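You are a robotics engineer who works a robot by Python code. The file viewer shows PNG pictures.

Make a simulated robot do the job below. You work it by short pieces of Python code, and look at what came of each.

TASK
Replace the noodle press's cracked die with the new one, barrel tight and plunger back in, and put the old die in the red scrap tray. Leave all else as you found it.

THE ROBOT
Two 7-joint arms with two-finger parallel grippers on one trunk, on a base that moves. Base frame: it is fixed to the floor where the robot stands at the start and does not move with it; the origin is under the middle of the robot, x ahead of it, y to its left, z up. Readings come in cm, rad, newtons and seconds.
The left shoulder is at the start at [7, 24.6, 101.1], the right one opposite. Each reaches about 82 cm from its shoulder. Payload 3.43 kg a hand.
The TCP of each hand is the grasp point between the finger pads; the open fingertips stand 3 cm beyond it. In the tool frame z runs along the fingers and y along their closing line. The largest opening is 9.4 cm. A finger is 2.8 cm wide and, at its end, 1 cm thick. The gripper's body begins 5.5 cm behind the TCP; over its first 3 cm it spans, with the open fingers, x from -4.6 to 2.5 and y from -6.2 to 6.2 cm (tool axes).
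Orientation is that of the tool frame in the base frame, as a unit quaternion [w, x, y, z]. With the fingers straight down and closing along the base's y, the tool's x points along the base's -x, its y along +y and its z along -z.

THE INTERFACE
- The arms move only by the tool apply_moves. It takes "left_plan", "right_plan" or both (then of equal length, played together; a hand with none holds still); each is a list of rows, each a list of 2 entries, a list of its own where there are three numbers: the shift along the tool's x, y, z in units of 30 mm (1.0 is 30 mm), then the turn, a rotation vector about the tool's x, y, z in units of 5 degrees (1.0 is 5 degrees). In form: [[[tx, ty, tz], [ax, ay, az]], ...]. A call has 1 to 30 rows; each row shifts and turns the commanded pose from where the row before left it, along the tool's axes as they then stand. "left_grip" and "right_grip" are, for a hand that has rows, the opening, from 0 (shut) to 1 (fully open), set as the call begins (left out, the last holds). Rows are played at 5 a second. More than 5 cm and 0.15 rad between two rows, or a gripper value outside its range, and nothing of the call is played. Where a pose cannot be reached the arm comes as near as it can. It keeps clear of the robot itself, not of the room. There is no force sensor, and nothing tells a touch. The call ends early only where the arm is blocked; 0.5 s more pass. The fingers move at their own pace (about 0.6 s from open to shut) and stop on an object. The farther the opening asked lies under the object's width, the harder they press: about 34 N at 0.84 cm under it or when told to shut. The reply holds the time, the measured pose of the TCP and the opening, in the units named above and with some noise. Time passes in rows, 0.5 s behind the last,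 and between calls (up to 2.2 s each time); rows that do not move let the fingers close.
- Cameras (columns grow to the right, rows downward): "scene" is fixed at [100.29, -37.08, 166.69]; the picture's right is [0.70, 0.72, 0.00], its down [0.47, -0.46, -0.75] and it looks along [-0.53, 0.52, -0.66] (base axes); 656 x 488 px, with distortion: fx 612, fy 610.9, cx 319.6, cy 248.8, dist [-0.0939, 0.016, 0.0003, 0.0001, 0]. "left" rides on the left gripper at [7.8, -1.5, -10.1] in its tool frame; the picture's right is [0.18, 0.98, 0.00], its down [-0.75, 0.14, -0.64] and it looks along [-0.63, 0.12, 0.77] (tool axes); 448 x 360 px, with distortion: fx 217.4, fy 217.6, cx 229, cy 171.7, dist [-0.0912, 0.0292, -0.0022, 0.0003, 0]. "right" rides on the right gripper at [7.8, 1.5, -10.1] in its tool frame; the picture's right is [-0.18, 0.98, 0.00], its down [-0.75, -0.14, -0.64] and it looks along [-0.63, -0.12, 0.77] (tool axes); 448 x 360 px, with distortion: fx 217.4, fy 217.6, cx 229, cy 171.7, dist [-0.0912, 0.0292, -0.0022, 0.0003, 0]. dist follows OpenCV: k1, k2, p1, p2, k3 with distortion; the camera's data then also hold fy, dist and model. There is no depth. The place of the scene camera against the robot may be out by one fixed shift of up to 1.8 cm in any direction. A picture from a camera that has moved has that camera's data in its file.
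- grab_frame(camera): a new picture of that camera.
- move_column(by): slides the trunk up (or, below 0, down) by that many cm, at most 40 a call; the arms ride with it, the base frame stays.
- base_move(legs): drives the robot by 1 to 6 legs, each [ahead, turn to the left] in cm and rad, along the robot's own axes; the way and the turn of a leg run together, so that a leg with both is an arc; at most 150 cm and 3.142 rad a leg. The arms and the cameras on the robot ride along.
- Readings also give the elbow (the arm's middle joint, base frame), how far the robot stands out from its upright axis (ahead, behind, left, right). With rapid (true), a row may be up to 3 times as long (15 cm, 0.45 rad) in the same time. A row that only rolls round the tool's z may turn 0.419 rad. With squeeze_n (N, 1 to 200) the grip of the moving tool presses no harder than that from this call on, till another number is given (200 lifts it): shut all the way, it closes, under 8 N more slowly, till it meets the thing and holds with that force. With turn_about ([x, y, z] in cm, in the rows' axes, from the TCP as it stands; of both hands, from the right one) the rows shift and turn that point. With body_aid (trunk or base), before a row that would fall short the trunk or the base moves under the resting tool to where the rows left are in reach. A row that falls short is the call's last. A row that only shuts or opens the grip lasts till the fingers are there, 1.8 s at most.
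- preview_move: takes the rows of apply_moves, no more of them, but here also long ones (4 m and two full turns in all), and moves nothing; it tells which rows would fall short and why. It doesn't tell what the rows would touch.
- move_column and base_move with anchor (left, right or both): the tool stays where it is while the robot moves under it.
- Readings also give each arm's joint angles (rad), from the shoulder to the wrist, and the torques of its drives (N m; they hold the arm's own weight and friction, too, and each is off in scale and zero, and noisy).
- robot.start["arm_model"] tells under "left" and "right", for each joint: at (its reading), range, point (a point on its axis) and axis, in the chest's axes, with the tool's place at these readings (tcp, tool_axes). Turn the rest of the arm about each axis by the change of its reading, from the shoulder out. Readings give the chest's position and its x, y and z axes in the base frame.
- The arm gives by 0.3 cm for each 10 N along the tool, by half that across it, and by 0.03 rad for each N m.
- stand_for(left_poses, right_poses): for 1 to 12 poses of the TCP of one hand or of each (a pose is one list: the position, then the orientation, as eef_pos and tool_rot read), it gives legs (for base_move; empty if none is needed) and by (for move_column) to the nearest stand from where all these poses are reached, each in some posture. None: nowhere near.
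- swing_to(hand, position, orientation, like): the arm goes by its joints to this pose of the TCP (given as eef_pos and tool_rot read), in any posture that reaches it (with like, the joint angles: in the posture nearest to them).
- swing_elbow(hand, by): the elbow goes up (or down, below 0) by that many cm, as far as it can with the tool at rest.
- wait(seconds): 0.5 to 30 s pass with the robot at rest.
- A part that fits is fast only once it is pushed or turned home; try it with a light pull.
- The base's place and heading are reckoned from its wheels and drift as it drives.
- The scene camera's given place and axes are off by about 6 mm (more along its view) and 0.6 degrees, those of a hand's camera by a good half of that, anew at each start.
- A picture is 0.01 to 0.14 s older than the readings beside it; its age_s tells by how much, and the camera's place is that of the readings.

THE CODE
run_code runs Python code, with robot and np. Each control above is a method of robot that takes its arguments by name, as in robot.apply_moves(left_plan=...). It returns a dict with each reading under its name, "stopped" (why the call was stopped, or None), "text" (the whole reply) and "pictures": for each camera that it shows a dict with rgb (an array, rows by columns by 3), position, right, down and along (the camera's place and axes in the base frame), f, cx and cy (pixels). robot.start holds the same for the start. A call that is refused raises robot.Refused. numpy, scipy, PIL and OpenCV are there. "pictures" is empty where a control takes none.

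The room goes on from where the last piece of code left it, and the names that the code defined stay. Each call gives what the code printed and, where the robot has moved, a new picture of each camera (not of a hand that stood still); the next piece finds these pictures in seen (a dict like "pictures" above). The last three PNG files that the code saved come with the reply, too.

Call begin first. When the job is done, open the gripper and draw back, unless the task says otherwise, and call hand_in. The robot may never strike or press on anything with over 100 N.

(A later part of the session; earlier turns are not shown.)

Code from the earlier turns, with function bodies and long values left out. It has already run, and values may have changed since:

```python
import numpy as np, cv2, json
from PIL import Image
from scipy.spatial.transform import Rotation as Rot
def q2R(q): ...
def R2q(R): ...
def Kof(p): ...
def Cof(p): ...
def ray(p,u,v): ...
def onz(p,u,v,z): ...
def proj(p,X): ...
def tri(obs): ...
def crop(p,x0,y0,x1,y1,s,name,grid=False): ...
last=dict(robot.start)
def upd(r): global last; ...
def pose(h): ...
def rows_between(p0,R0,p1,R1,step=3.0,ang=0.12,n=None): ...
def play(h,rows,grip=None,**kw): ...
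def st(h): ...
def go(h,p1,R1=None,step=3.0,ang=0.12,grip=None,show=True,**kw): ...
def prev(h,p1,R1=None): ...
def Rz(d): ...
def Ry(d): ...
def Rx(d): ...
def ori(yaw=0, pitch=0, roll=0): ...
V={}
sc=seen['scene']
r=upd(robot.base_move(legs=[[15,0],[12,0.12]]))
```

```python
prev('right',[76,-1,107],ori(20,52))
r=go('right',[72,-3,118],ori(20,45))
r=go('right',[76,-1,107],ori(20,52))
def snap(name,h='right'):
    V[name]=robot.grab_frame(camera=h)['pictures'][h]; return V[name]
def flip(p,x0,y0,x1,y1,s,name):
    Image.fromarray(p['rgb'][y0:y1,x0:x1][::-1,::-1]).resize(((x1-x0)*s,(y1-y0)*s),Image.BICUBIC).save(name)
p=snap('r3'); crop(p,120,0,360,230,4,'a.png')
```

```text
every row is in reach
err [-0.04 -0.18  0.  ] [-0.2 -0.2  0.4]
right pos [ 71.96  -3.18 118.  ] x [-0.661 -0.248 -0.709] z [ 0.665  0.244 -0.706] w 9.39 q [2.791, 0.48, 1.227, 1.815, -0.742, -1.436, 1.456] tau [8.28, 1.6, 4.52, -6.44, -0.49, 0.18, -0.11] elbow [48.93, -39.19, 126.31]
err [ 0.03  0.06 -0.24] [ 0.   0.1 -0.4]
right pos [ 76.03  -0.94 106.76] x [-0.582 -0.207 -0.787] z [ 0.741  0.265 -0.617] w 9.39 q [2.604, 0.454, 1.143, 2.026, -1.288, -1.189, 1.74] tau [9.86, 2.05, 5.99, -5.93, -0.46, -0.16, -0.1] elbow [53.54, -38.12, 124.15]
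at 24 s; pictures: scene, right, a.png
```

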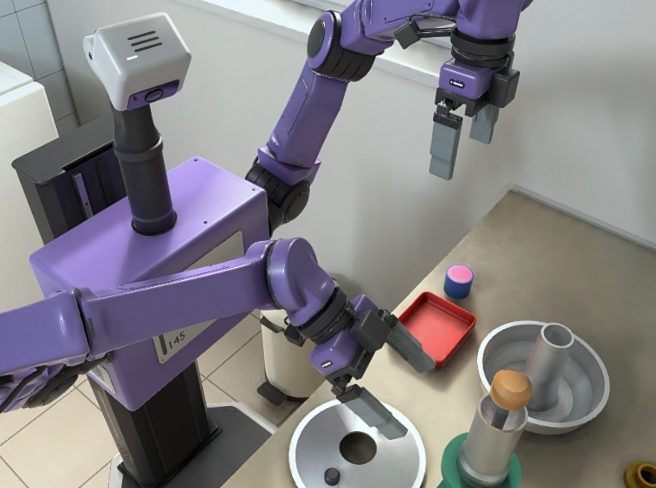

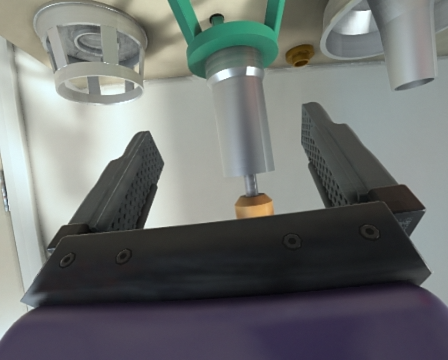

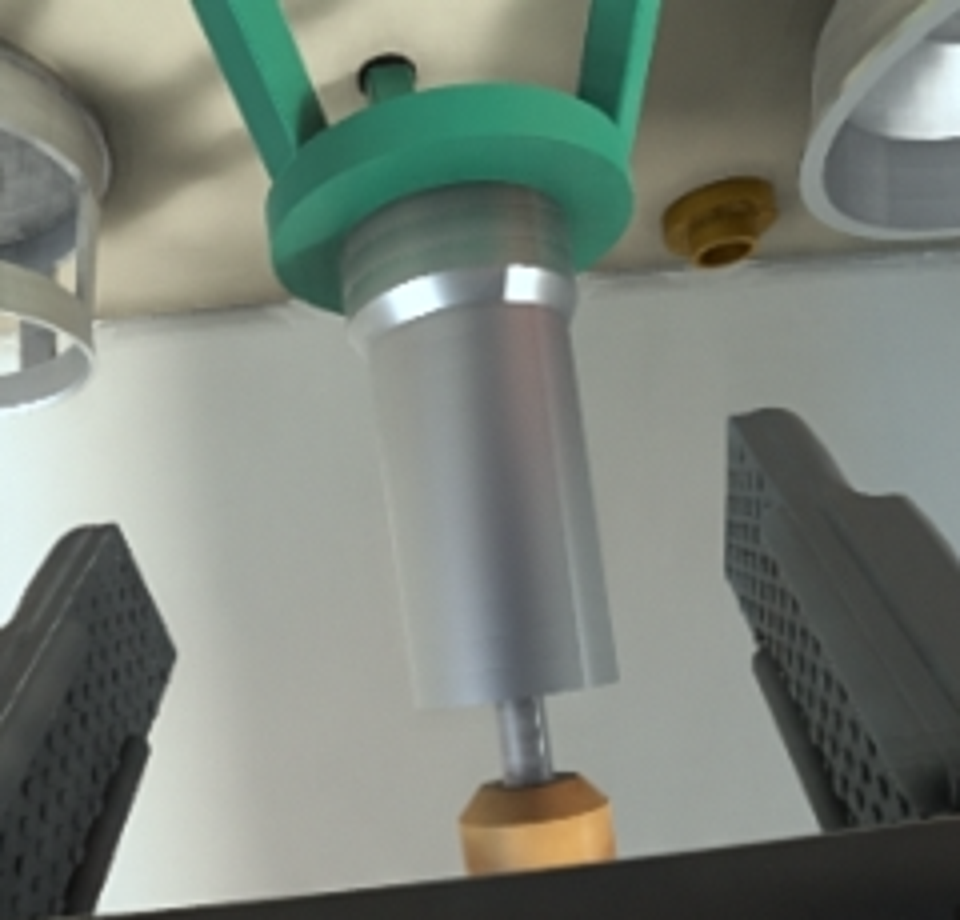

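```python
r=go('right',[76,-1,99],ori(20,55))
p=snap('r4'); flip(p,100,0,380,230,4,'a.png')
r=go('right',[75,-5,104],ori(35,45))
r=go('right',[80,-9,104],ori(60,40))
p=snap('r5'); flip(p,100,0,380,230,4,'b.png')
```

```text
err [-0.19 -0.06 -0.02] [ 0.   0.2 -0.1]
right pos [75.81 -1.06 98.98] x [-0.542 -0.195 -0.817] z [ 0.768  0.279 -0.576] w 9.39 q [2.541, 0.41, 1.028, 2.183, -1.639, -1.11, 2.037] tau [10.04, 1.48, 5.49, -5.0, -0.58, -0.22, -0.04] elbow [55.44, -36.87, 122.78]
err [ 0.17  0.28 -0.08] [ 0.3 -0.2  0.1]
right pos [ 75.17  -4.72 103.92] x [-0.576 -0.403 -0.711] z [ 0.581  0.41  -0.703] w 9.39 q [2.546, 0.698, 1.119, 2.136, -1.208, -1.04, 1.272] tau [9.68, -1.2, 6.83, -5.52, -0.31, 0.14, -0.08] elbow [53.91, -44.54, 120.15]
err [ 0.17 -0.04  0.25] [ 0.1 -0.1  0.2]
right pos [ 80.17  -9.04 104.25] x [-0.38  -0.663 -0.645] z [ 0.321  0.559 -0.765] w 9.39 q [2.276, 0.869, 1.265, 1.883, -0.794, -1.143, 0.36] tau [12.75, -3.16, 8.09, -3.27, 0.0, 0.64, -0.03] elbow [56.27, -47.66, 114.0]
at 27 s; pictures: scene, right, a.png, b.png
```

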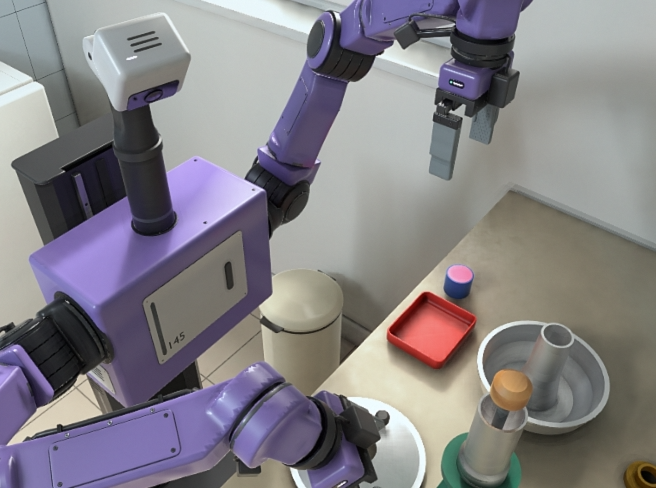

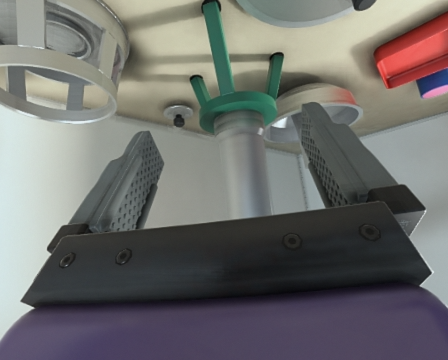

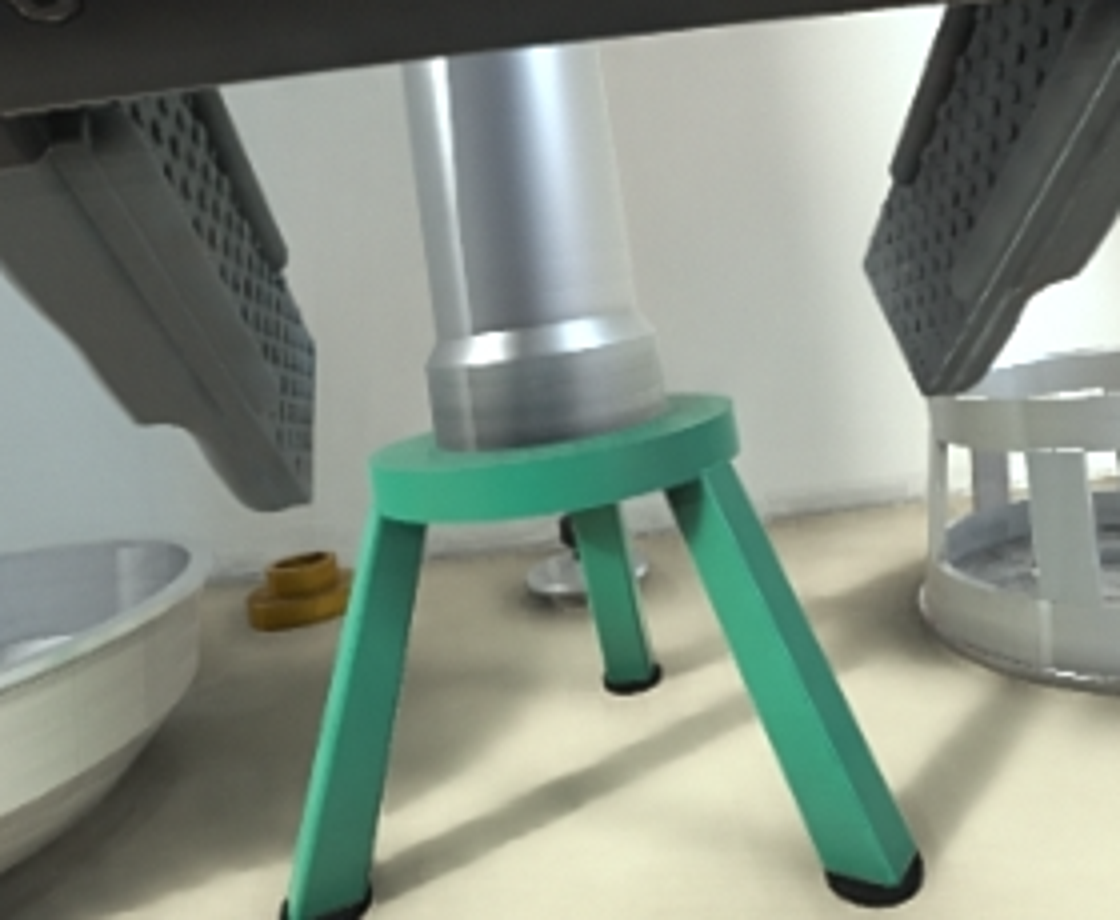

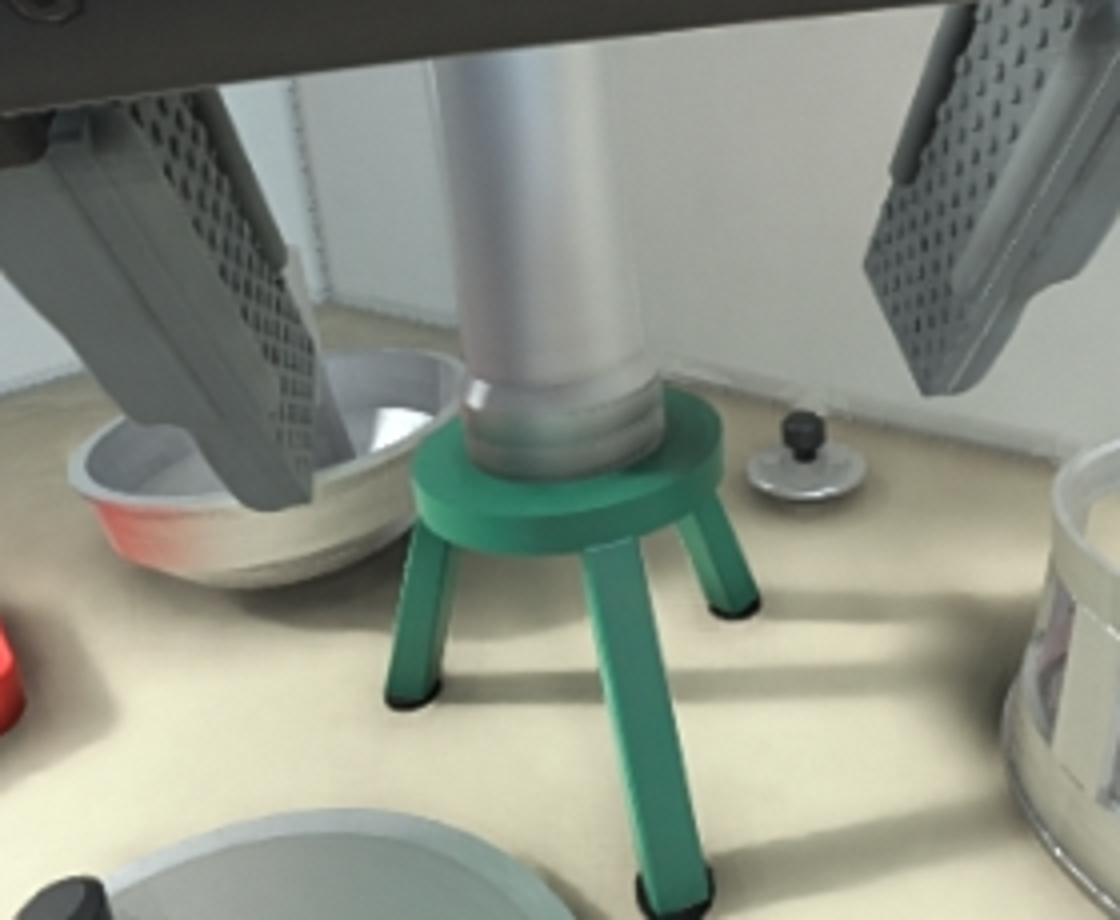

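```python
from scipy.optimize import least_squares
def uf(X,Y,x1=380,y1=230,s=4): return (x1-X/s-0.5,y1-Y/s-0.5)
def un(X,Y,x0,y0,s): return (x0+X/s-0.5,y0+Y/s-0.5)
def sil(p,uv,c):
    o,d=ray(p,*uv); n=np.array([-d[1],d[0]]);n/=np.linalg.norm(n)
    t=((np.array(c)-o[:2])@d[:2])/(d[:2]@d[:2])
    return abs((np.array(c)-o[:2])@n), o[2]+t*d[2]
ob=[(V['r4'],uf(*a)) for a in[(403,62),(436,340),(600,50),(636,310)]]+[(V['r5'],uf(*a)) for a in[(433,62),(467,370),(605,48),(648,350)]]+[(V['r3'],un(*a,120,0,4)) for a in[(370,360),(416,705),(572,330),(619,680)]]
s=least_squares(lambda x:[sil(p,uv,x[:2])[0]-x[2] for p,uv in ob],[87,4.5,2.6]);print(s.x,s.fun.round(2))
C=s.x[:2]
for n,p,uv in [('top',V['r3'],un(416,707,120,0,4)),('top',V['r3'],un(619,682,120,0,4)),('knob',V['r3'],un(461,825,120,0,4)),('knob',V['r3'],un(611,805,120,0,4)),('knobbot',V['r3'],un(488,785,120,0,4)),('knobbot',V['r3'],un(578,773,120,0,4)),('rod',V['r3'],un(500,740,120,0,4)),('rod',V['r3'],un(549,740,120,0,4)),
  ('flare',V['r4'],uf(428,372)),('flare',V['r4'],uf(659,347)),('flare bot',V['r4'],uf(434,437)),('flare bot',V['r4'],uf(667,405)),('ring',V['r4'],uf(370,462)),('ring',V['r4'],uf(733,402)),('ringbot',V['r4'],uf(375,505)),('ringbot',V['r4'],uf(738,450)),('ring',V['r5'],uf(412,465)),('ring',V['r5'],uf(722,420))]:
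    print(n,np.round(sil(p,uv,C),2))
print('foot back',tri([(V['r4'],*uf(633,678)),(V['r5'],*uf(735,605)),(V['r3'],*un(388,75,120,0,4))]))
print('foot right',tri([(V['r4'],*uf(874,878)),(V['r5'],*uf(676,892))]))
print('foot left',tri([(V['r4'],*uf(325,905)),(V['r5'],*uf(413,692))]))
```

```text
[87.72618325  4.01146354  2.89210336] [-0.08  0.06  0.14 -0.   -0.28  0.13 -0.18  0.06 -0.08  0.07  0.16  0.  ]
top [  2.97 107.86]
top [  2.89 107.99]
knob [  2.19 111.44]
knob [  2.18 111.45]
knobbot [  1.24 110.41]
knobbot [  1.38 110.42]
rod [  0.71 109.17]
rod [  0.69 109.37]
flare [ 3.3  97.12]
flare [ 3.38 96.8 ]
flare bot [ 3.39 95.3 ]
flare bot [ 3.35 95.12]
ring [ 5.21 94.98]
ring [ 5.22 94.98]
ringbot [ 5.24 93.8 ]
ringbot [ 5.15 93.62]
ring [ 5.25 95.24]
ring [ 5.13 95.17]
foot back (array([95.35292136,  4.95221497, 84.12938187]), [0.11, 0.05, 0.15])
foot right (array([84.54715166, -3.13692005, 84.01690033]), [0.05, 0.05])
foot left (array([82.9256987 , 10.37347548, 84.19548903]), [0.08, 0.08])
at 27 s; pictures: none, as the robot has not moved
```

```python
r=go('right',[74,-12,108],ori(20,25))
r=upd(robot.move_column(by=15)); st('right'); st('left')
r=go('right',[78,-16,108],ori(7,-5))
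p=snap('r6'); flip(p,60,0,400,230,3,'a.png')
```

```text
err [-0.08 -0.13  0.09] [-0.3 -0.1 -0.3]
right pos [ 73.92 -12.13 108.09] x [-0.852 -0.308 -0.423] z [ 0.4    0.137 -0.906] w 9.39 q [2.709, 0.686, 1.061, 1.941, -0.574, -1.55, 1.3] tau [9.13, -1.31, 6.26, -5.45, -0.1, 0.19, -0.03] elbow [51.24, -44.48, 122.03]
right pos [ 73.83 -12.14 122.92] x [-0.852 -0.313 -0.42 ] z [ 0.395  0.142 -0.908] w 9.39 q [2.71, 0.686, 1.059, 1.939, -0.572, -1.546, 1.297] tau [9.81, -2.07, 5.94, -5.9, -0.11, 0.04, -0.1] elbow [50.81, -44.66, 137.32]
left pos [ 66.58  20.61 142.11] x [-0.993 -0.12   0.   ] z [ 0.    -0.002 -1.   ] w 9.4 q [2.929, 0.319, 0.658, 1.059, 1.412, 2.861, 2.258] tau [9.33, -1.72, 2.08, -5.92, 0.06, 0.16, -0.05] elbow [39.05, 27.33, 142.93]
err [ 0.18 -0.19 -0.01] [-0.  -0.2 -0.2]
right pos [ 78.18 -16.19 107.99] x [-0.99  -0.117  0.084] z [-0.083 -0.011 -0.996] w 9.39 q [2.384, 0.564, 0.853, 1.712, -0.361, -1.656, 1.302] tau [14.09, -1.03, 7.07, -4.1, 0.08, 0.09, -0.04] elbow [58.53, -40.84, 133.24]
at 34 s; pictures: scene, right, left, a.png
```

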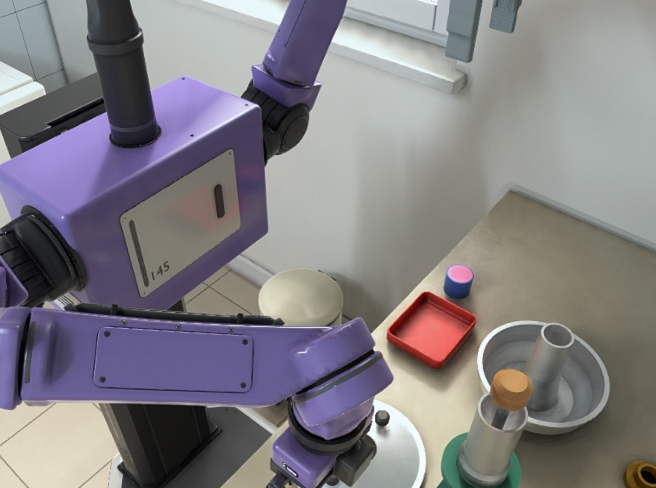

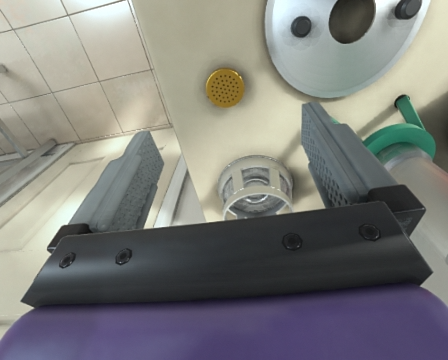

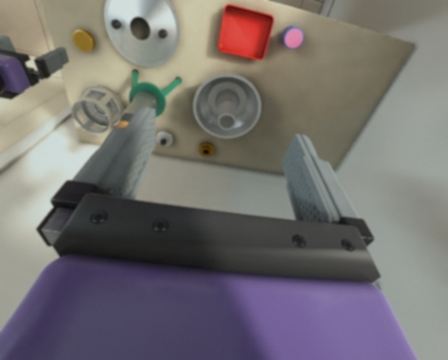

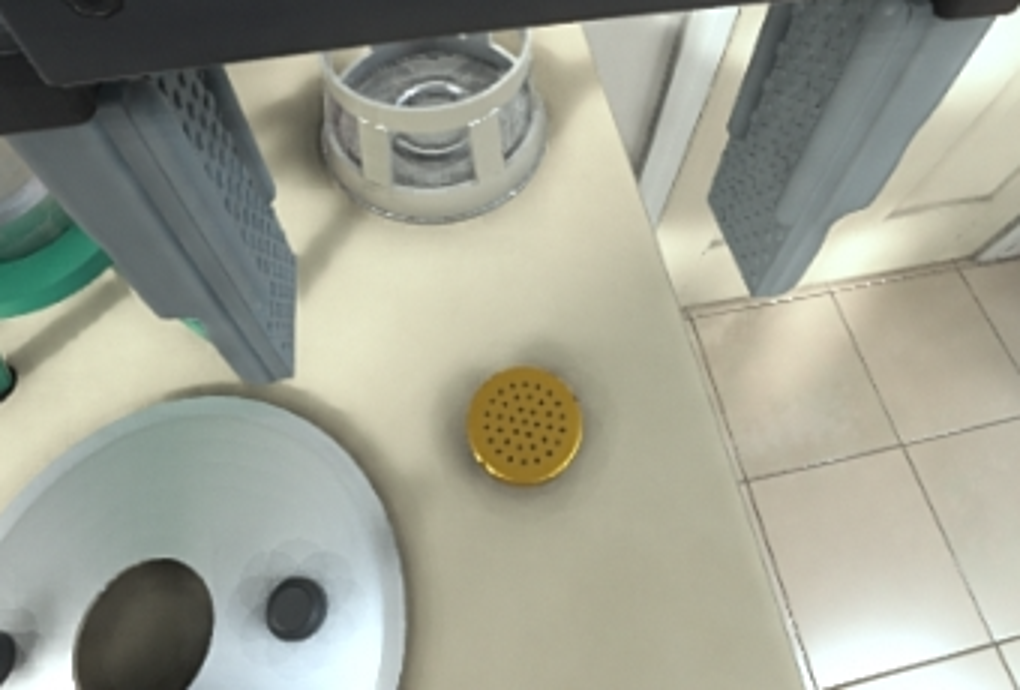

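```python
r=go('right',[79,-17,96],ori(7,5))
p=snap('r7'); flip(p,150,0,310,130,6,'a.png')
r=go('right',[73,-19,100],ori(7,20))
r=go('right',[73,-19,93],ori(7,42))
p=snap('r8'); flip(p,150,0,310,130,6,'b.png')
```

```text
err [-0.12 -0.22  0.21] [0.1 0.1 0.1]
right pos [ 78.88 -17.22  96.21] x [-0.989 -0.123 -0.086] z [ 0.085  0.013 -0.996] w 9.39 q [2.227, 0.63, 0.768, 1.892, -0.887, -1.225, 1.316] tau [14.14, -1.34, 6.98, -2.67, -0.02, 0.12, -0.02] elbow [60.17, -42.56, 129.52]
err [ 0.14  0.03 -0.17] [-0.1  0.   0.1]
right pos [ 73.14 -18.97  99.83] x [-0.933 -0.116 -0.341] z [ 0.339  0.041 -0.94 ] w 9.39 q [2.52, 0.799, 0.653, 2.318, -1.248, -1.133, 1.627] tau [9.72, -3.76, 6.7, -3.13, -0.11, -0.08, -0.1] elbow [54.2, -47.3, 132.34]
err [0.11 0.37 0.25] [-0.1 -0.  -0.5]
right pos [ 73.11 -18.63  93.25] x [-0.738 -0.085 -0.669] z [ 0.665  0.073 -0.743] w 9.39 q [2.272, 0.754, 0.55, 2.478, -2.178, -1.218, 2.354] tau [9.94, -1.96, 5.59, -0.01, -0.45, -0.42, -0.11] elbow [58.58, -46.04, 128.35]
at 37 s; pictures: scene, right, a.png, b.png
```

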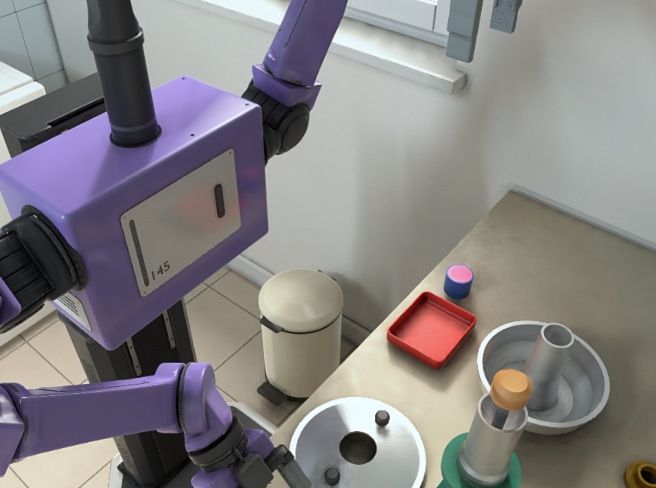

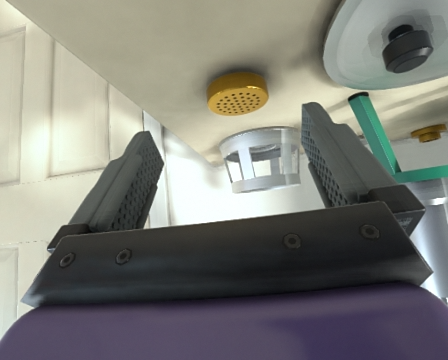

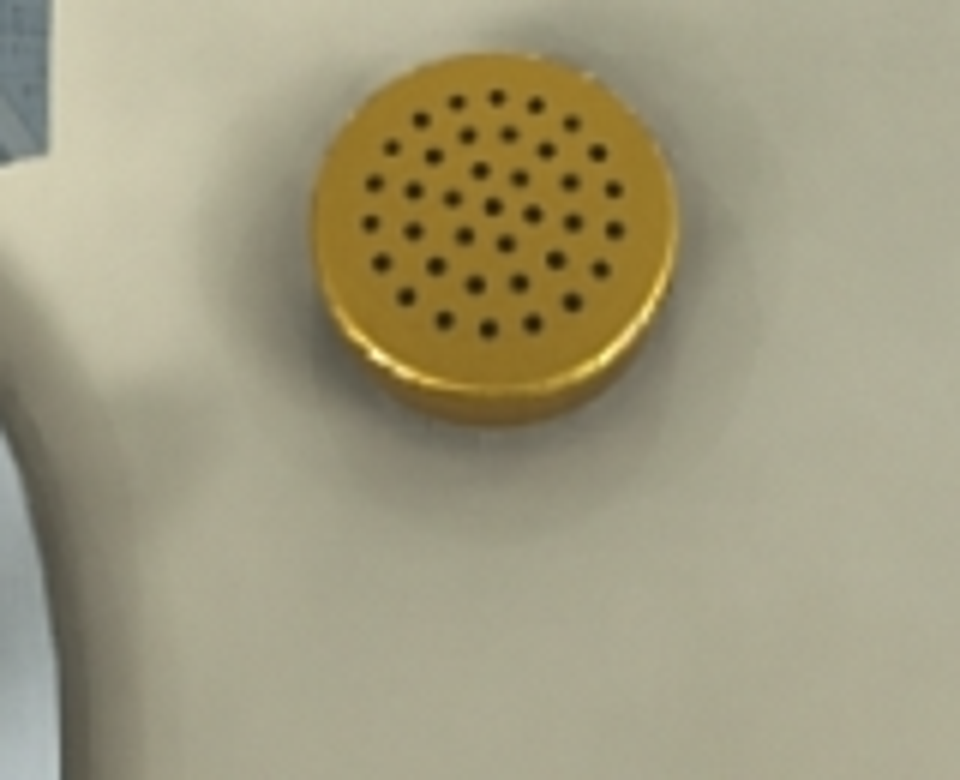

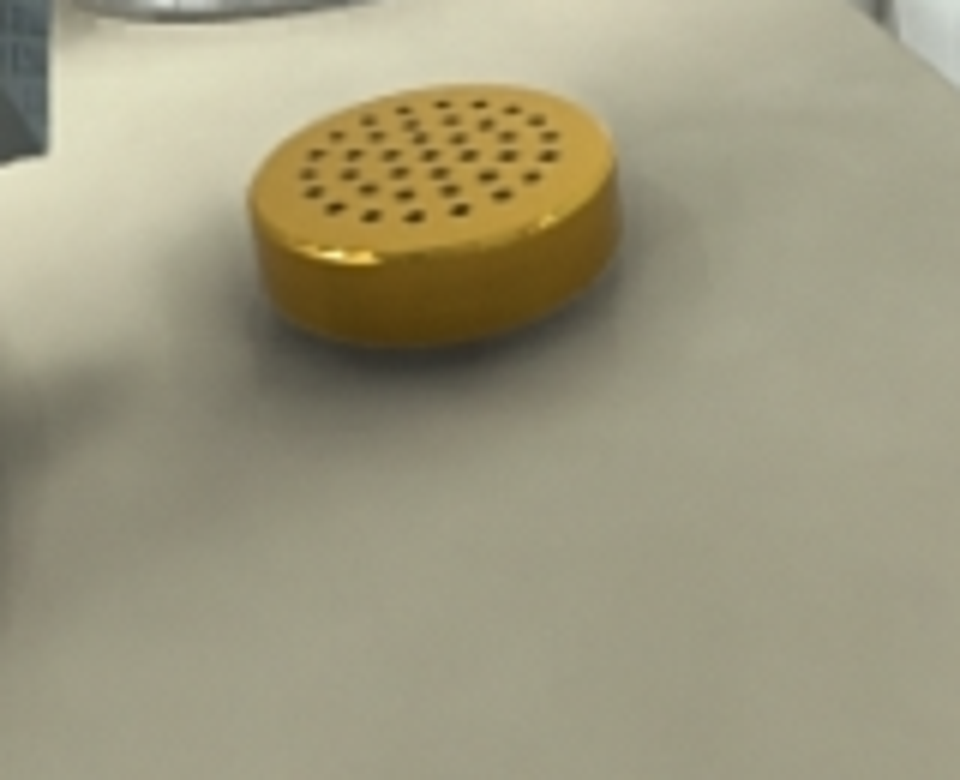

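```python
X,e=tri([(V['r7'],*uf(493,207,310,130,6)),(V['r8'],*uf(430,155,310,130,6)),(V['r6'],*uf(525,423,400,230,3))]);print('die top centre',X,e)
ND=X.copy()
for uv in [(311,225),(680,225)]: print(np.linalg.norm(onz(V['r7'],*uf(*uv,310,130,6),X[2]-0.1)-X))
for uv in [(248,215),(619,170),(262,280),(623,235)]: print(sil(V['r8'],uf(*uv,310,130,6),X[:2]))
def hitcyl(p,uv,c,r):
    o,d=ray(p,*uv); a=d[:2]@d[:2]; b=2*(o[:2]-c)@d[:2]; cc=(o[:2]-c)@(o[:2]-c)-r*r
    t=(-b-np.sqrt(b*b-4*a*cc))/(2*a); return o+t*d
print('front bottom',hitcyl(V['r8'],uf(430,346,310,130,6),X[:2],2.65),hitcyl(V['r8'],uf(430,256,310,130,6),X[:2],2.65))
# top-down ortho map
def ortho(p,z,x0,x1,y0,y1,s=10):
    xs=np.arange(x1,x0,-1/s);ys=np.arange(y1,y0,-1/s)
    XX,YY=np.meshgrid(xs,ys,indexing='ij');P=np.stack([XX,YY,np.full_like(XX,z)],-1).reshape(-1,3)
    c=(P-p['position'])@Cof(p).T; ok=(c[:,2]>0.1)&(np.hypot(c[:,0],c[:,1])/np.maximum(c[:,2],1e-6)<1.6)
    x=c[:,0]/c[:,2];y=c[:,1]/c[:,2];k1,k2,p1,p2,_=p['dist'];r2=x*x+y*y;g=1+k1*r2+k2*r2*r2
    u=(x*g+2*p1*x*y+p2*(r2+2*x*x))*p['f']+p['cx'];v=(y*g+p1*(r2+2*y*y)+2*p2*x*y)*p.get('fy',p['f'])+p['cy']
    u[~ok]=-9;v[~ok]=-9
    return cv2.remap(p['rgb'],u.reshape(XX.shape).astype('f4'),v.reshape(XX.shape).astype('f4'),cv2.INTER_CUBIC)
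def gridded(im,x0,x1,y0,y1,s,g=10):
    im=im.copy()
    for x in np.arange(np.ceil(x0/g)*g,x1,g):
        v=int(round((x1-x)*s));cv2.line(im,(0,v),(im.shape[1],v),(0,0,255),1);cv2.putText(im,'%g'%x,(2,v-2),0,0.4,(255,0,0),1)
    for y in np.arange(np.ceil(y0/g)*g,y1,g):
        u=int(round((y1-y)*s));cv2.line(im,(u,0),(u,im.shape[0]),(0,0,255),1);cv2.putText(im,'%g'%y,(u+2,12),0,0.4,(255,0,0),1)
    return im
r=go('right',[74,-17,106],ori(7,20))
pl=snap('l1','left')
Image.fromarray(gridded(ortho(pl,84,45,120,-35,80,9),45,120,-35,80,9)).save('a.png')
Image.fromarray(gridded(ortho(V['r6'],84,55,115,-35,20,12),55,115,-35,20,12)).save('b.png')
```

```text
die top centre [ 79.10377891 -17.14569405  86.66622444] [0.12, 0.03, 0.1]
2.7896522518899123
2.8203678438673263
(np.float64(2.815891791232957), np.float64(86.33380213422006))
(np.float64(2.8031130612891055), np.float64(86.10947353178314))
(np.float64(2.7747849965118356), np.float64(85.25778848132674))
(np.float64(2.757416193349843), np.float64(85.03195298525347))
front bottom [ 76.45835956 -16.98994915  85.16199194] [ 76.4538226  -17.1609116   86.47825811]
err [-0.29 -0.05 -0.01] [-0.4 -0.2  0.5]
right pos [ 73.71 -17.05 105.99] x [-0.93  -0.125 -0.345] z [ 0.343  0.038 -0.939] w 9.39 q [2.646, 0.73, 0.723, 2.246, -0.986, -1.203, 1.536] tau [9.48, -3.22, 6.27, -4.54, -0.16, -0.04, -0.04] elbow [52.54, -45.81, 135.06]
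at 39 s; pictures: scene, right, a.png, b.png
```

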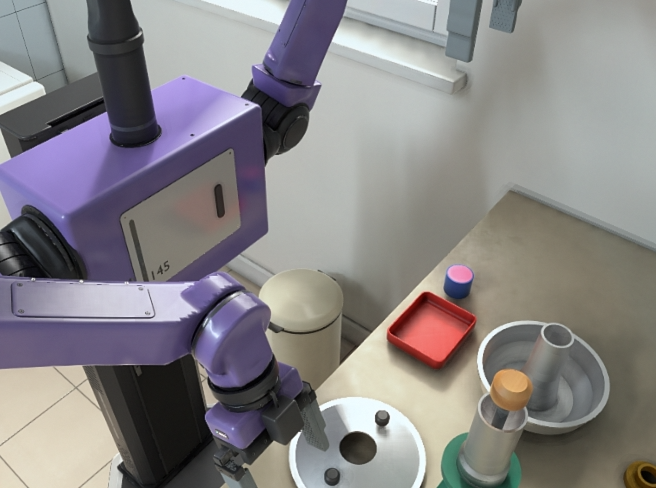

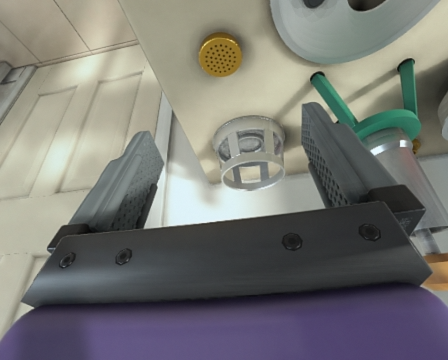

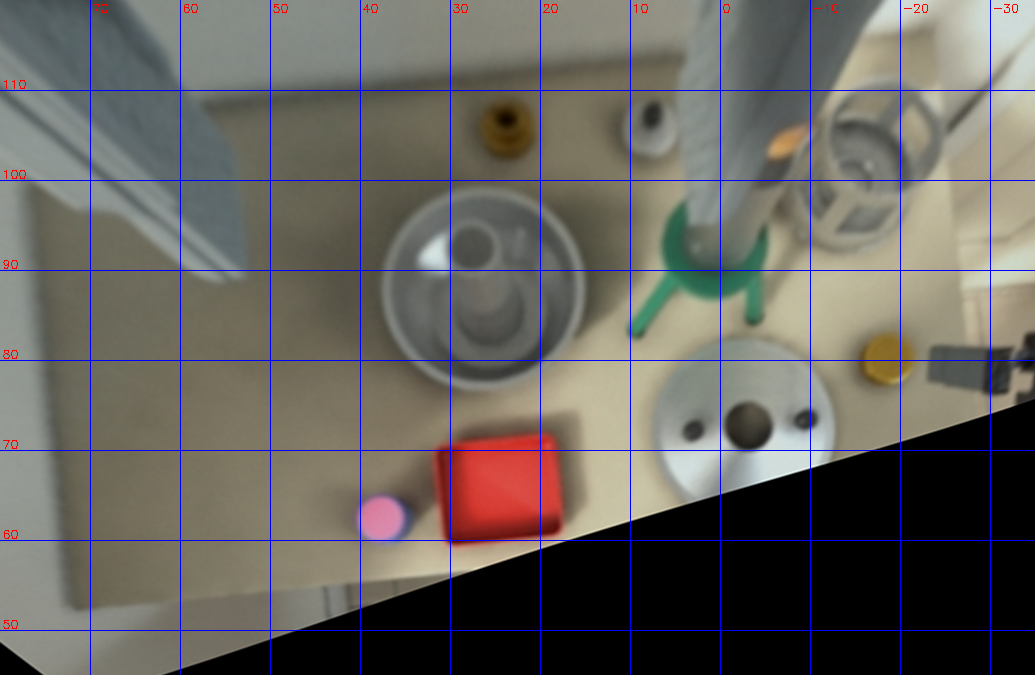

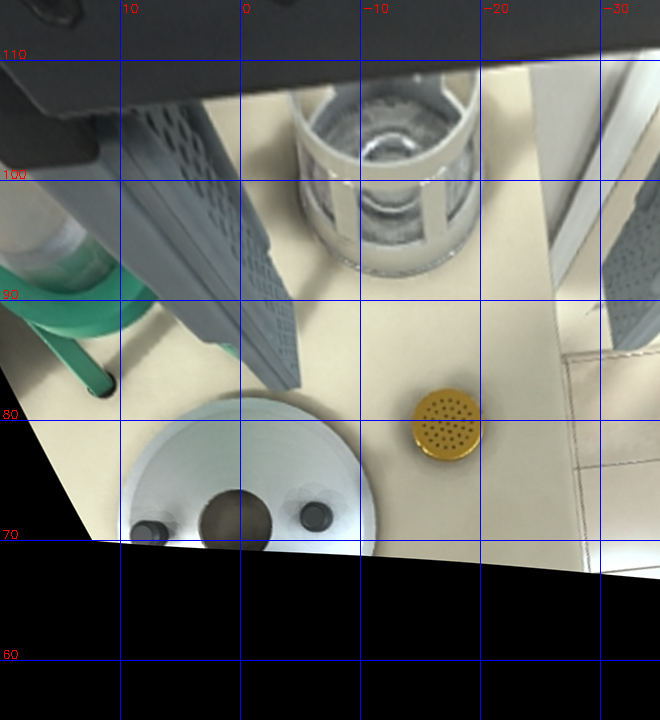

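```python
r=go('left',[62,38,135],ori(10,5))
r=go('right',[76,-14,124],ori(15,10))
prev('right',[92,12,124],ori(35,10))
r=go('right',[89,5,124],ori(25,3))
p=snap('r9'); flip(p,130,0,400,230,4,'a.png')
```

```text
err [ 1.32 -4.23  1.82] [-0.1  1.  -0.8]
left pos [ 63.32  33.77 136.82] x [-0.985 -0.159 -0.07 ] z [ 0.069  0.012 -0.998] w 9.4 q [2.96, 0.833, 0.822, 1.386, 0.981, 2.864, 2.286] tau [8.61, -7.83, 4.47, -3.97, 0.03, 0.05, -0.05] elbow [34.98, 39.7, 136.48]
err [-0.07 -0.04  0.15] [ 0.3 -0.1  0. ]
right pos [ 75.93 -14.04 124.15] x [-0.951 -0.254 -0.177] z [ 0.17   0.05  -0.984] w 9.39 q [2.7, 0.541, 0.935, 1.665, -0.225, -1.782, 1.243] tau [10.97, -0.86, 5.55, -5.49, -0.08, 0.17, -0.03] elbow [51.98, -40.94, 139.23]
right hand would fall short: row 5, 6, 7 (row 5: the arm is stretched; short by 0.4 cm and 0.0 rad; no clear posture reaches the last pose from here; it does with the base 20.0 cm ahead and 0.0 to the left; with body_aid the robot looks for a place from which the rows are in reach)
err [-2.24 -3.68 -0.14] [ 0.7 -1.  -2. ]
right pos [ 86.76   1.32 123.86] x [-0.918 -0.389 -0.072] z [ 0.065  0.032 -0.997] w 9.39 q [2.094, -0.34, 1.005, 0.134, 0.155, -2.435, 1.143] tau [16.42, 3.56, 0.96, -4.56, 0.08, 0.01, -0.06] elbow [59.69, -14.94, 128.16]
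at 45 s; pictures: scene, right, left, a.png
```

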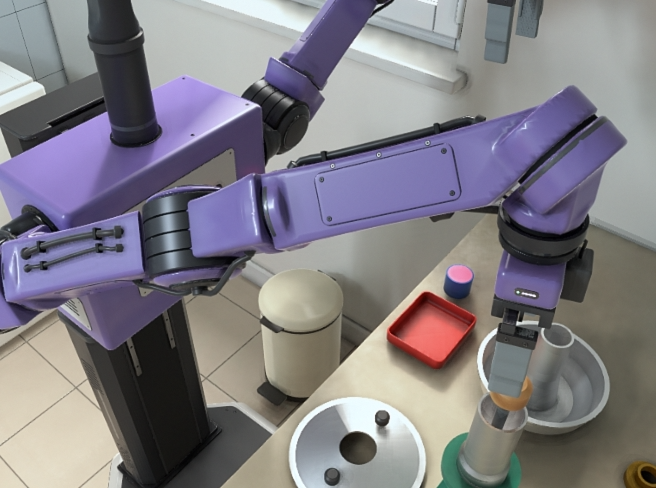

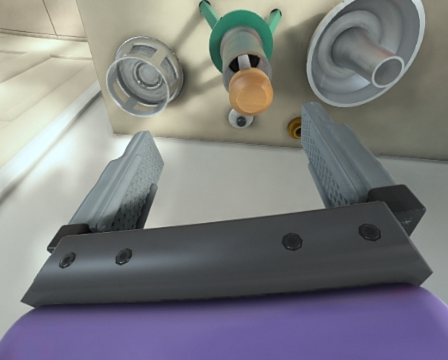

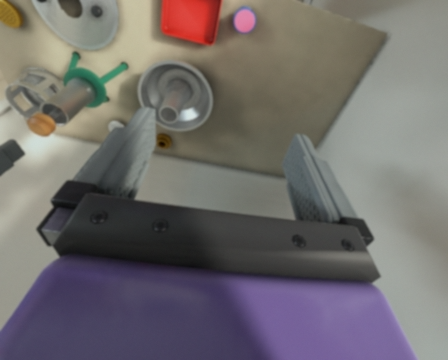

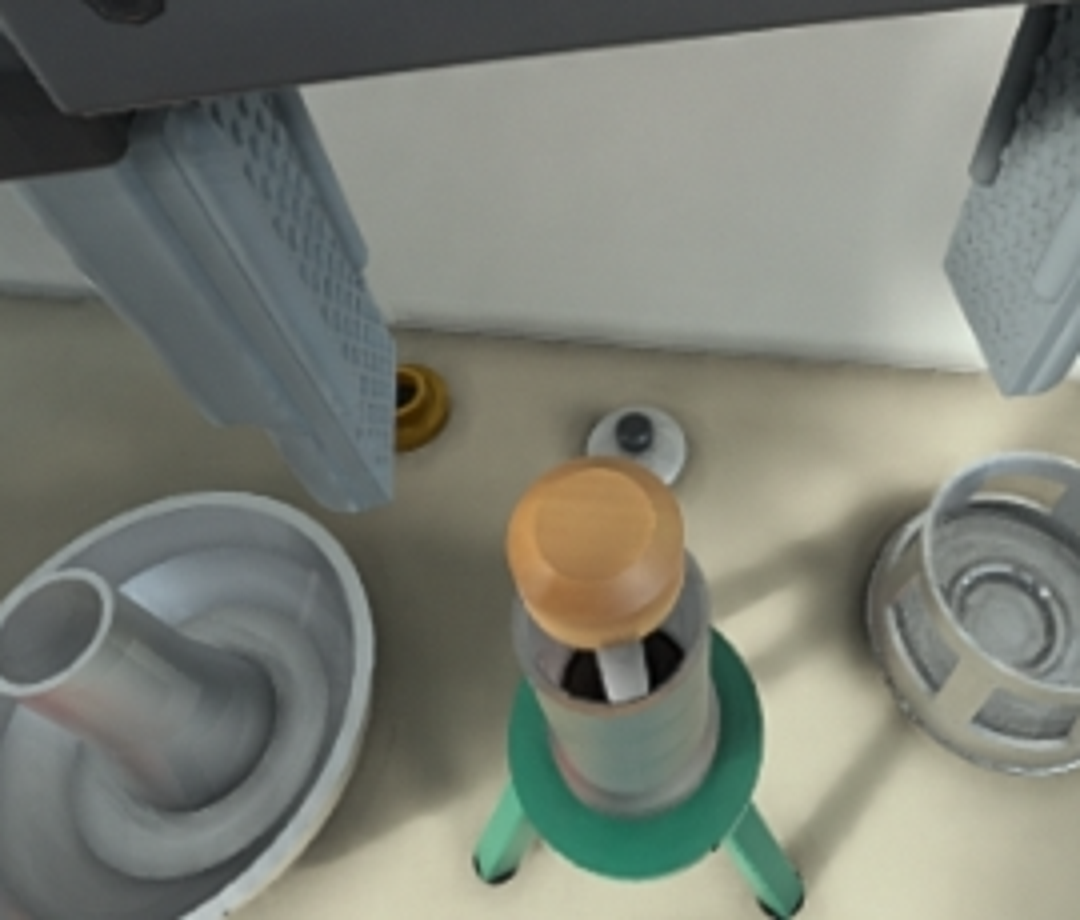

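```python
r=go('right',[68,-14,126],ori(12,8))
r=upd(robot.base_move(legs=[[0,0.35],[12,0],[0,-0.33]]))
print(r['text'])
AM=robot.start['arm_model']
def fk(h,q,chest=None):
    m=AM[h];T=np.eye(4);pts=[]
    for i in range(7):
        a=np.array(m['axis'][i],float);a/=np.linalg.norm(a);pt=np.array(m['point'][i],float)
        pts.append((T@np.r_[pt,1])[:3])
        R=Rot.from_rotvec(a*(q[i]-m['at'][i])).as_matrix();Ti=np.eye(4);Ti[:3,:3]=R;Ti[:3,3]=pt-R@pt;T=T@Ti
    p=(T@np.r_[m['tcp'],1])[:3];R=T[:3,:3]@np.array(m['tool_axes']).T
    cp=np.array(last['chest position']) if chest is None else chest;cR=np.array(last['chest axes']).T
    return cp+cR@p,cR@R,[cp+cR@x for x in pts]
for h in('left','right'):
    print(fk(h,last[h+'_joint angles'])[0],last[h+'_eef_pos'])
print(fk('left',last['right_joint angles'])[:2])
```

```text
err [ 0.25 -0.23 -0.02] [-0.  -0.1 -0.3]
right pos [ 68.25 -14.23 125.98] x [-0.969 -0.202 -0.14 ] z [ 0.138  0.028 -0.99 ] w 9.39 q [2.772, 0.646, 1.077, 1.836, -0.103, -1.953, 1.546] tau [9.19, -1.28, 5.19, -5.53, 0.02, 0.09, -0.02] elbow [49.73, -43.57, 138.17]
t: 53.0
left_eef_pos: [73.1, 40.7, 136.85]
left_tool_rot: [0.035, -0.094, 0.995, 0.002]
left_width: 9.4
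left_joint angles: [2.96, 0.831, 0.822, 1.384, 0.981, 2.864, 2.286]
left_joint torques: [7.87, -7.27, 4.81, -4.08, 0.03, 0.05, 0.03]
left_elbow: [44.82, 45.5, 136.53]
right_eef_pos: [79.48, -7.28, 126.11]
right_tool_rot: [0.07, -0.117, 0.991, 0.007]
right_width: 9.39
right_joint angles: [2.775, 0.646, 1.075, 1.838, -0.101, -1.953, 1.545]
right_joint torques: [8.85, -1.95, 5.21, -5.8, 0.0, 0.04, -0.06]
right_elbow: [61.87, -37.2, 138.63]
trunk travel left (down, up): [-74.0, 10.0]
robot x, y, heading: [38.84, -0.49, 0.15]
stands out: [44.5, 27.2, 52.2, 47.5]
chest position: [38.85, -0.33, 116.13]
chest axes: [[0.9889, 0.1487, 0.0001], [-0.1487, 0.9889, -0.0004], [-0.0002, 0.0003, 1.0]]
[ 73.15172486  40.59399839 136.86131234] [73.1, 40.7, 136.85]
[ 79.38332876  -7.31823828 126.12925554] [79.48, -7.28, 126.11]
(array([ 75.5357071 ,  18.27563473, 126.11746465]), array([[-9.88075358e-01, -6.41016038e-02,  1.40128081e-01],
       [-6.35198540e-02,  9.97962183e-01,  8.61017413e-03],
       [-1.40344347e-01, -4.70123544e-04, -9.90104747e-01]]))
at 53 s; pictures: scene, right, left
```

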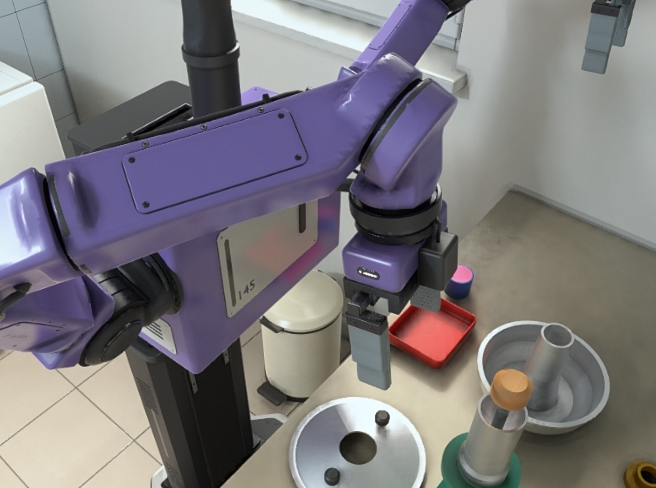

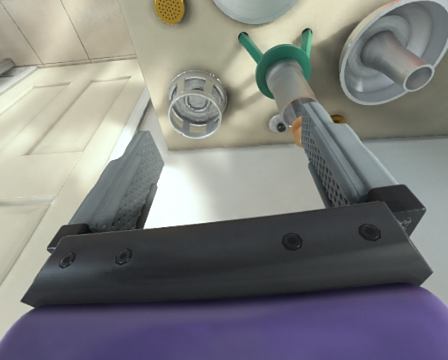

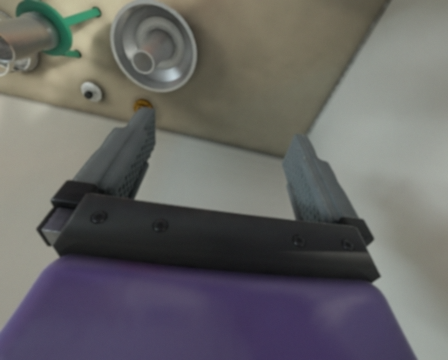

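```python
r=go('right',[90,14,124],ori(25,8))
p=snap('r10')
prev('right',[100,20,110],ori(25,10))
uv=proj(p,[104,23.5,85.5])[0];print(uv)
flip(p,130,0,400,230,4,'a.png')
```

```text
err [-0.1   0.15 -0.1 ] [ 0.2  0.1 -0.3]
right pos [ 89.9   14.15 123.9 ] x [-0.9   -0.413 -0.14 ] z [ 0.125  0.062 -0.99 ] w 9.39 q [2.323, -0.113, 1.192, 0.866, -0.136, -2.002, 1.281] tau [14.86, 5.99, 4.22, -5.17, -0.03, 0.11, -0.1] elbow [69.8, -14.26, 134.45]
right hand would fall short: row 4, 5 (row 4: the arm would meet the robot's body; short by 2.8 cm and 0.0 rad; no clear posture reaches the last pose from here; it does with the base 10.0 cm ahead and 0.0 to the left; it does with the tool turned by [0.489, -0.175, 0.07] rad about the base axes; with body_aid the robot looks for a place from which the rows are in reach)
[247.98370973  93.91149575]
at 55 s; pictures: scene, right, a.png
```

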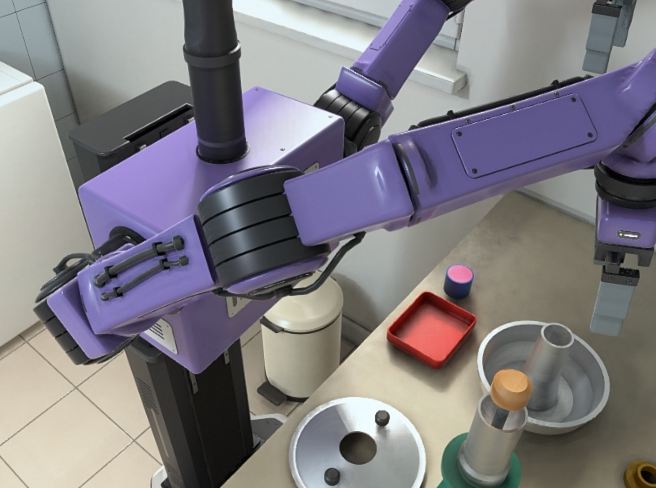

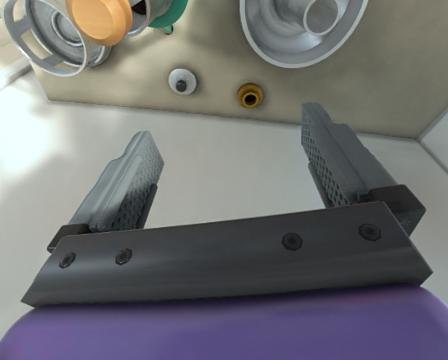

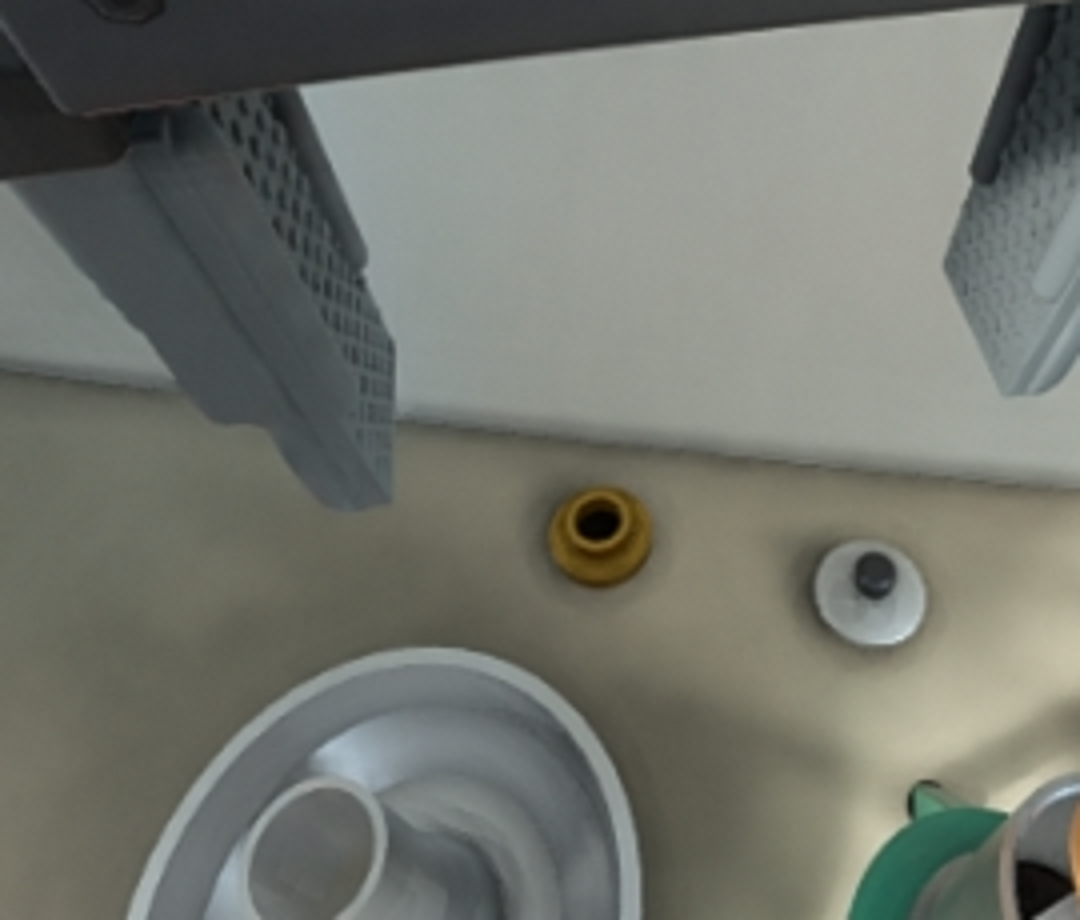

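```python
def ik(h,p,R,q0,chest=None,w=0.02):
    lo,hi=np.array(AM[h]['range']).T
    q0=np.clip(np.array(q0,float),lo+1e-3,hi-1e-3)
    def f(q):
        pp,RR,_=fk(h,q,chest); return np.r_[(pp-p)/10,Rot.from_matrix(RR@R.T).as_rotvec(),w*(q-q0)]
    s=least_squares(f,q0,bounds=(lo,hi)); return s.x, float(np.linalg.norm(s.fun[:3])*10), float(np.linalg.norm(s.fun[3:6]))
QN=[2.5,0.5,1.0,1.6,-0.4,-1.7,1.3]
def d2(a): return np.round(a,2)
for name,pp,RR in [('look',[101,28,100],ori(-10,20)),('knob',[87.7,4,112],ori(-30,0)),('knobup',[87.7,4,127],ori(-30,0)),('put',[75,48,101],ori(10,0)),('leg',[84,9,90],ori(-53,45)),('here',[76,35,130],ori(8,10))]:
    for q0 in (QN,last['left_joint angles']):
        q,e,ea=ik('left',np.array(pp,float),RR,q0); print(name,d2(q),round(e,2),round(ea,3),'elbow',fk('left',q)[2][3].round(0))
```

```text
look [ 2.    0.54  0.95  1.34 -0.92 -1.14  0.66] 0.0 0.0 elbow [ 64.  41. 125.]
look [2.25 0.26 0.43 1.34 2.32 0.84 3.  ] 0.01 0.005 elbow [ 65.  35. 132.]
knob [ 2.22  0.12  1.18  1.36 -0.33 -1.76  0.95] 0.0 0.0 elbow [ 66.  29. 133.]
knob [1.98 0.17 1.48 1.36 1.3  2.02 2.98] 0.0 0.001 elbow [ 68.  31. 127.]
knobup [ 2.38 -0.02  1.22  0.94  0.09 -2.26  1.05] 0.01 0.001 elbow [ 63.  25. 136.]
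knobup [2.27 0.   1.42 0.93 1.34 2.38 2.55] 0.0 0.0 elbow [ 65.  26. 134.]
put [ 2.4   1.5   0.82  1.94 -0.83 -2.    1.11] 0.0 0.001 elbow [ 42.  54. 118.]
put [2.6  1.49 0.62 1.94 1.02 1.97 2.94] 0.0 0.001 elbow [ 42.  54. 118.]
leg [ 2.26  0.2   0.41  2.1  -0.93  0.34 -0.26] 0.01 0.003 elbow [ 65.  33. 132.]
leg [0.87 0.83 1.92 2.1  0.73 0.99 3.  ] 0.01 0.003 elbow [ 56.  47. 103.]
here [ 2.97  0.89  0.8   1.7  -0.09 -2.22  1.37] 0.0 0.0 elbow [ 44.  47. 135.]
here [2.69 1.   1.17 1.7  1.15 2.47 2.87] 0.0 0.001 elbow [ 48.  49. 132.]
at 55 s; pictures: none, as the robot has not moved
```

```python
r=go('right',[78,-18,124],ori(10,8))
q0=np.array(last['left_joint angles'])
tp=np.array([80,32,130.]);tR=ori(0,15)
q1,e,ea=ik('left',tp,tR,QN);print(d2(q1),e,ea)
for t in np.linspace(0,1,11):
    pp,RR,pts=fk('left',q0+(q1-q0)*t);print(round(t,1),pp.round(0),RR[:,2].round(2),pts[5].round(0))
```

```text
err [ 0.25 -0.22  0.06] [0.1 0.1 0.7]
right pos [ 78.25 -18.22 124.06] x [-0.973 -0.184 -0.138] z [ 0.136  0.027 -0.99 ] w 9.39 q [2.724, 1.066, 1.168, 2.04, -0.103, -2.272, 1.742] tau [7.1, -6.35, 5.76, -4.65, 0.01, -0.1, -0.02] elbow [60.53, -46.36, 130.44]
[ 2.81  0.84  0.95  1.65 -0.23 -2.08  1.22] 0.0010636670607250124 0.00011289185883799553
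0.0 [ 73.  41. 137.] [ 0.07  0.01 -1.  ] [ 72.  41. 156.]
0.1 [ 78.  48. 139.] [ 0.31  0.45 -0.84] [ 72.  40. 155.]
0.2 [ 83.  52. 145.] [ 0.54  0.7  -0.47] [ 73.  39. 154.]
0.3 [ 87.  51. 153.] [ 0.73  0.68 -0.02] [ 73.  38. 154.]
0.4 [ 90.  45. 159.] [0.85 0.4  0.34] [ 74.  37. 153.]
0.5 [ 91.  36. 161.] [ 0.87 -0.03  0.49] [ 74.  36. 152.]
0.6 [ 90.  27. 158.] [ 0.81 -0.46  0.37] [ 74.  35. 151.]
0.7 [ 88.  21. 151.] [ 0.68 -0.73  0.02] [ 75.  34. 151.]
0.8 [ 85.  20. 142.] [ 0.53 -0.73 -0.42] [ 75.  34. 150.]
0.9 [ 82.  24. 134.] [ 0.38 -0.46 -0.8 ] [ 75.  33. 149.]
1.0 [ 80.  32. 130.] [ 0.26  0.   -0.97] [ 75.  32. 148.]
at 58 s; pictures: scene, right
```

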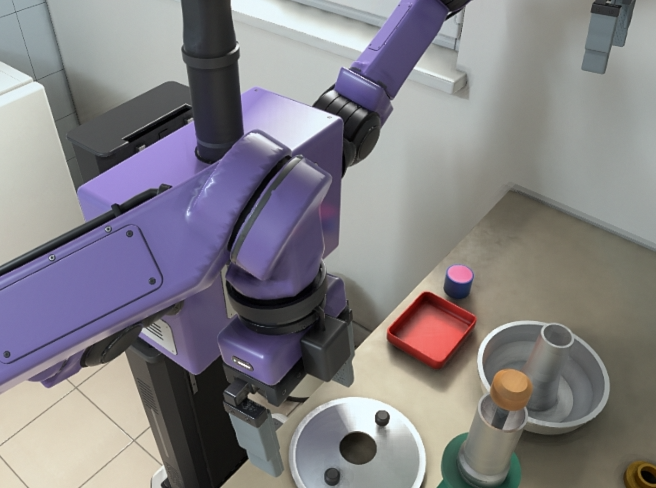

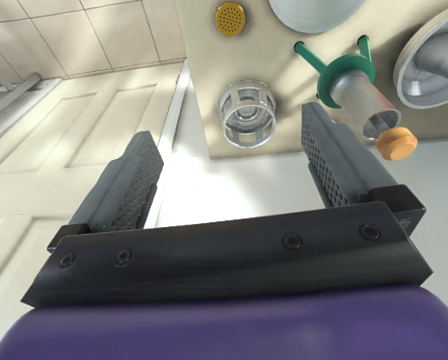

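```python
r=go('right',[84,-20,130],ori(45,65))
```

```text
err [-0.08 -0.06  0.01] [-0.2 -0.4 -0.3]
right pos [ 83.92 -20.06 130.01] x [-0.294 -0.3   -0.908] z [ 0.647  0.636 -0.42 ] w 9.39 q [2.571, 1.625, 1.393, 2.253, -0.855, -1.281, 0.527] tau [4.88, -8.28, 5.78, -3.1, 0.02, 0.78, -0.06] elbow [54.93, -52.1, 116.76]
at 61 s; pictures: scene, right
```

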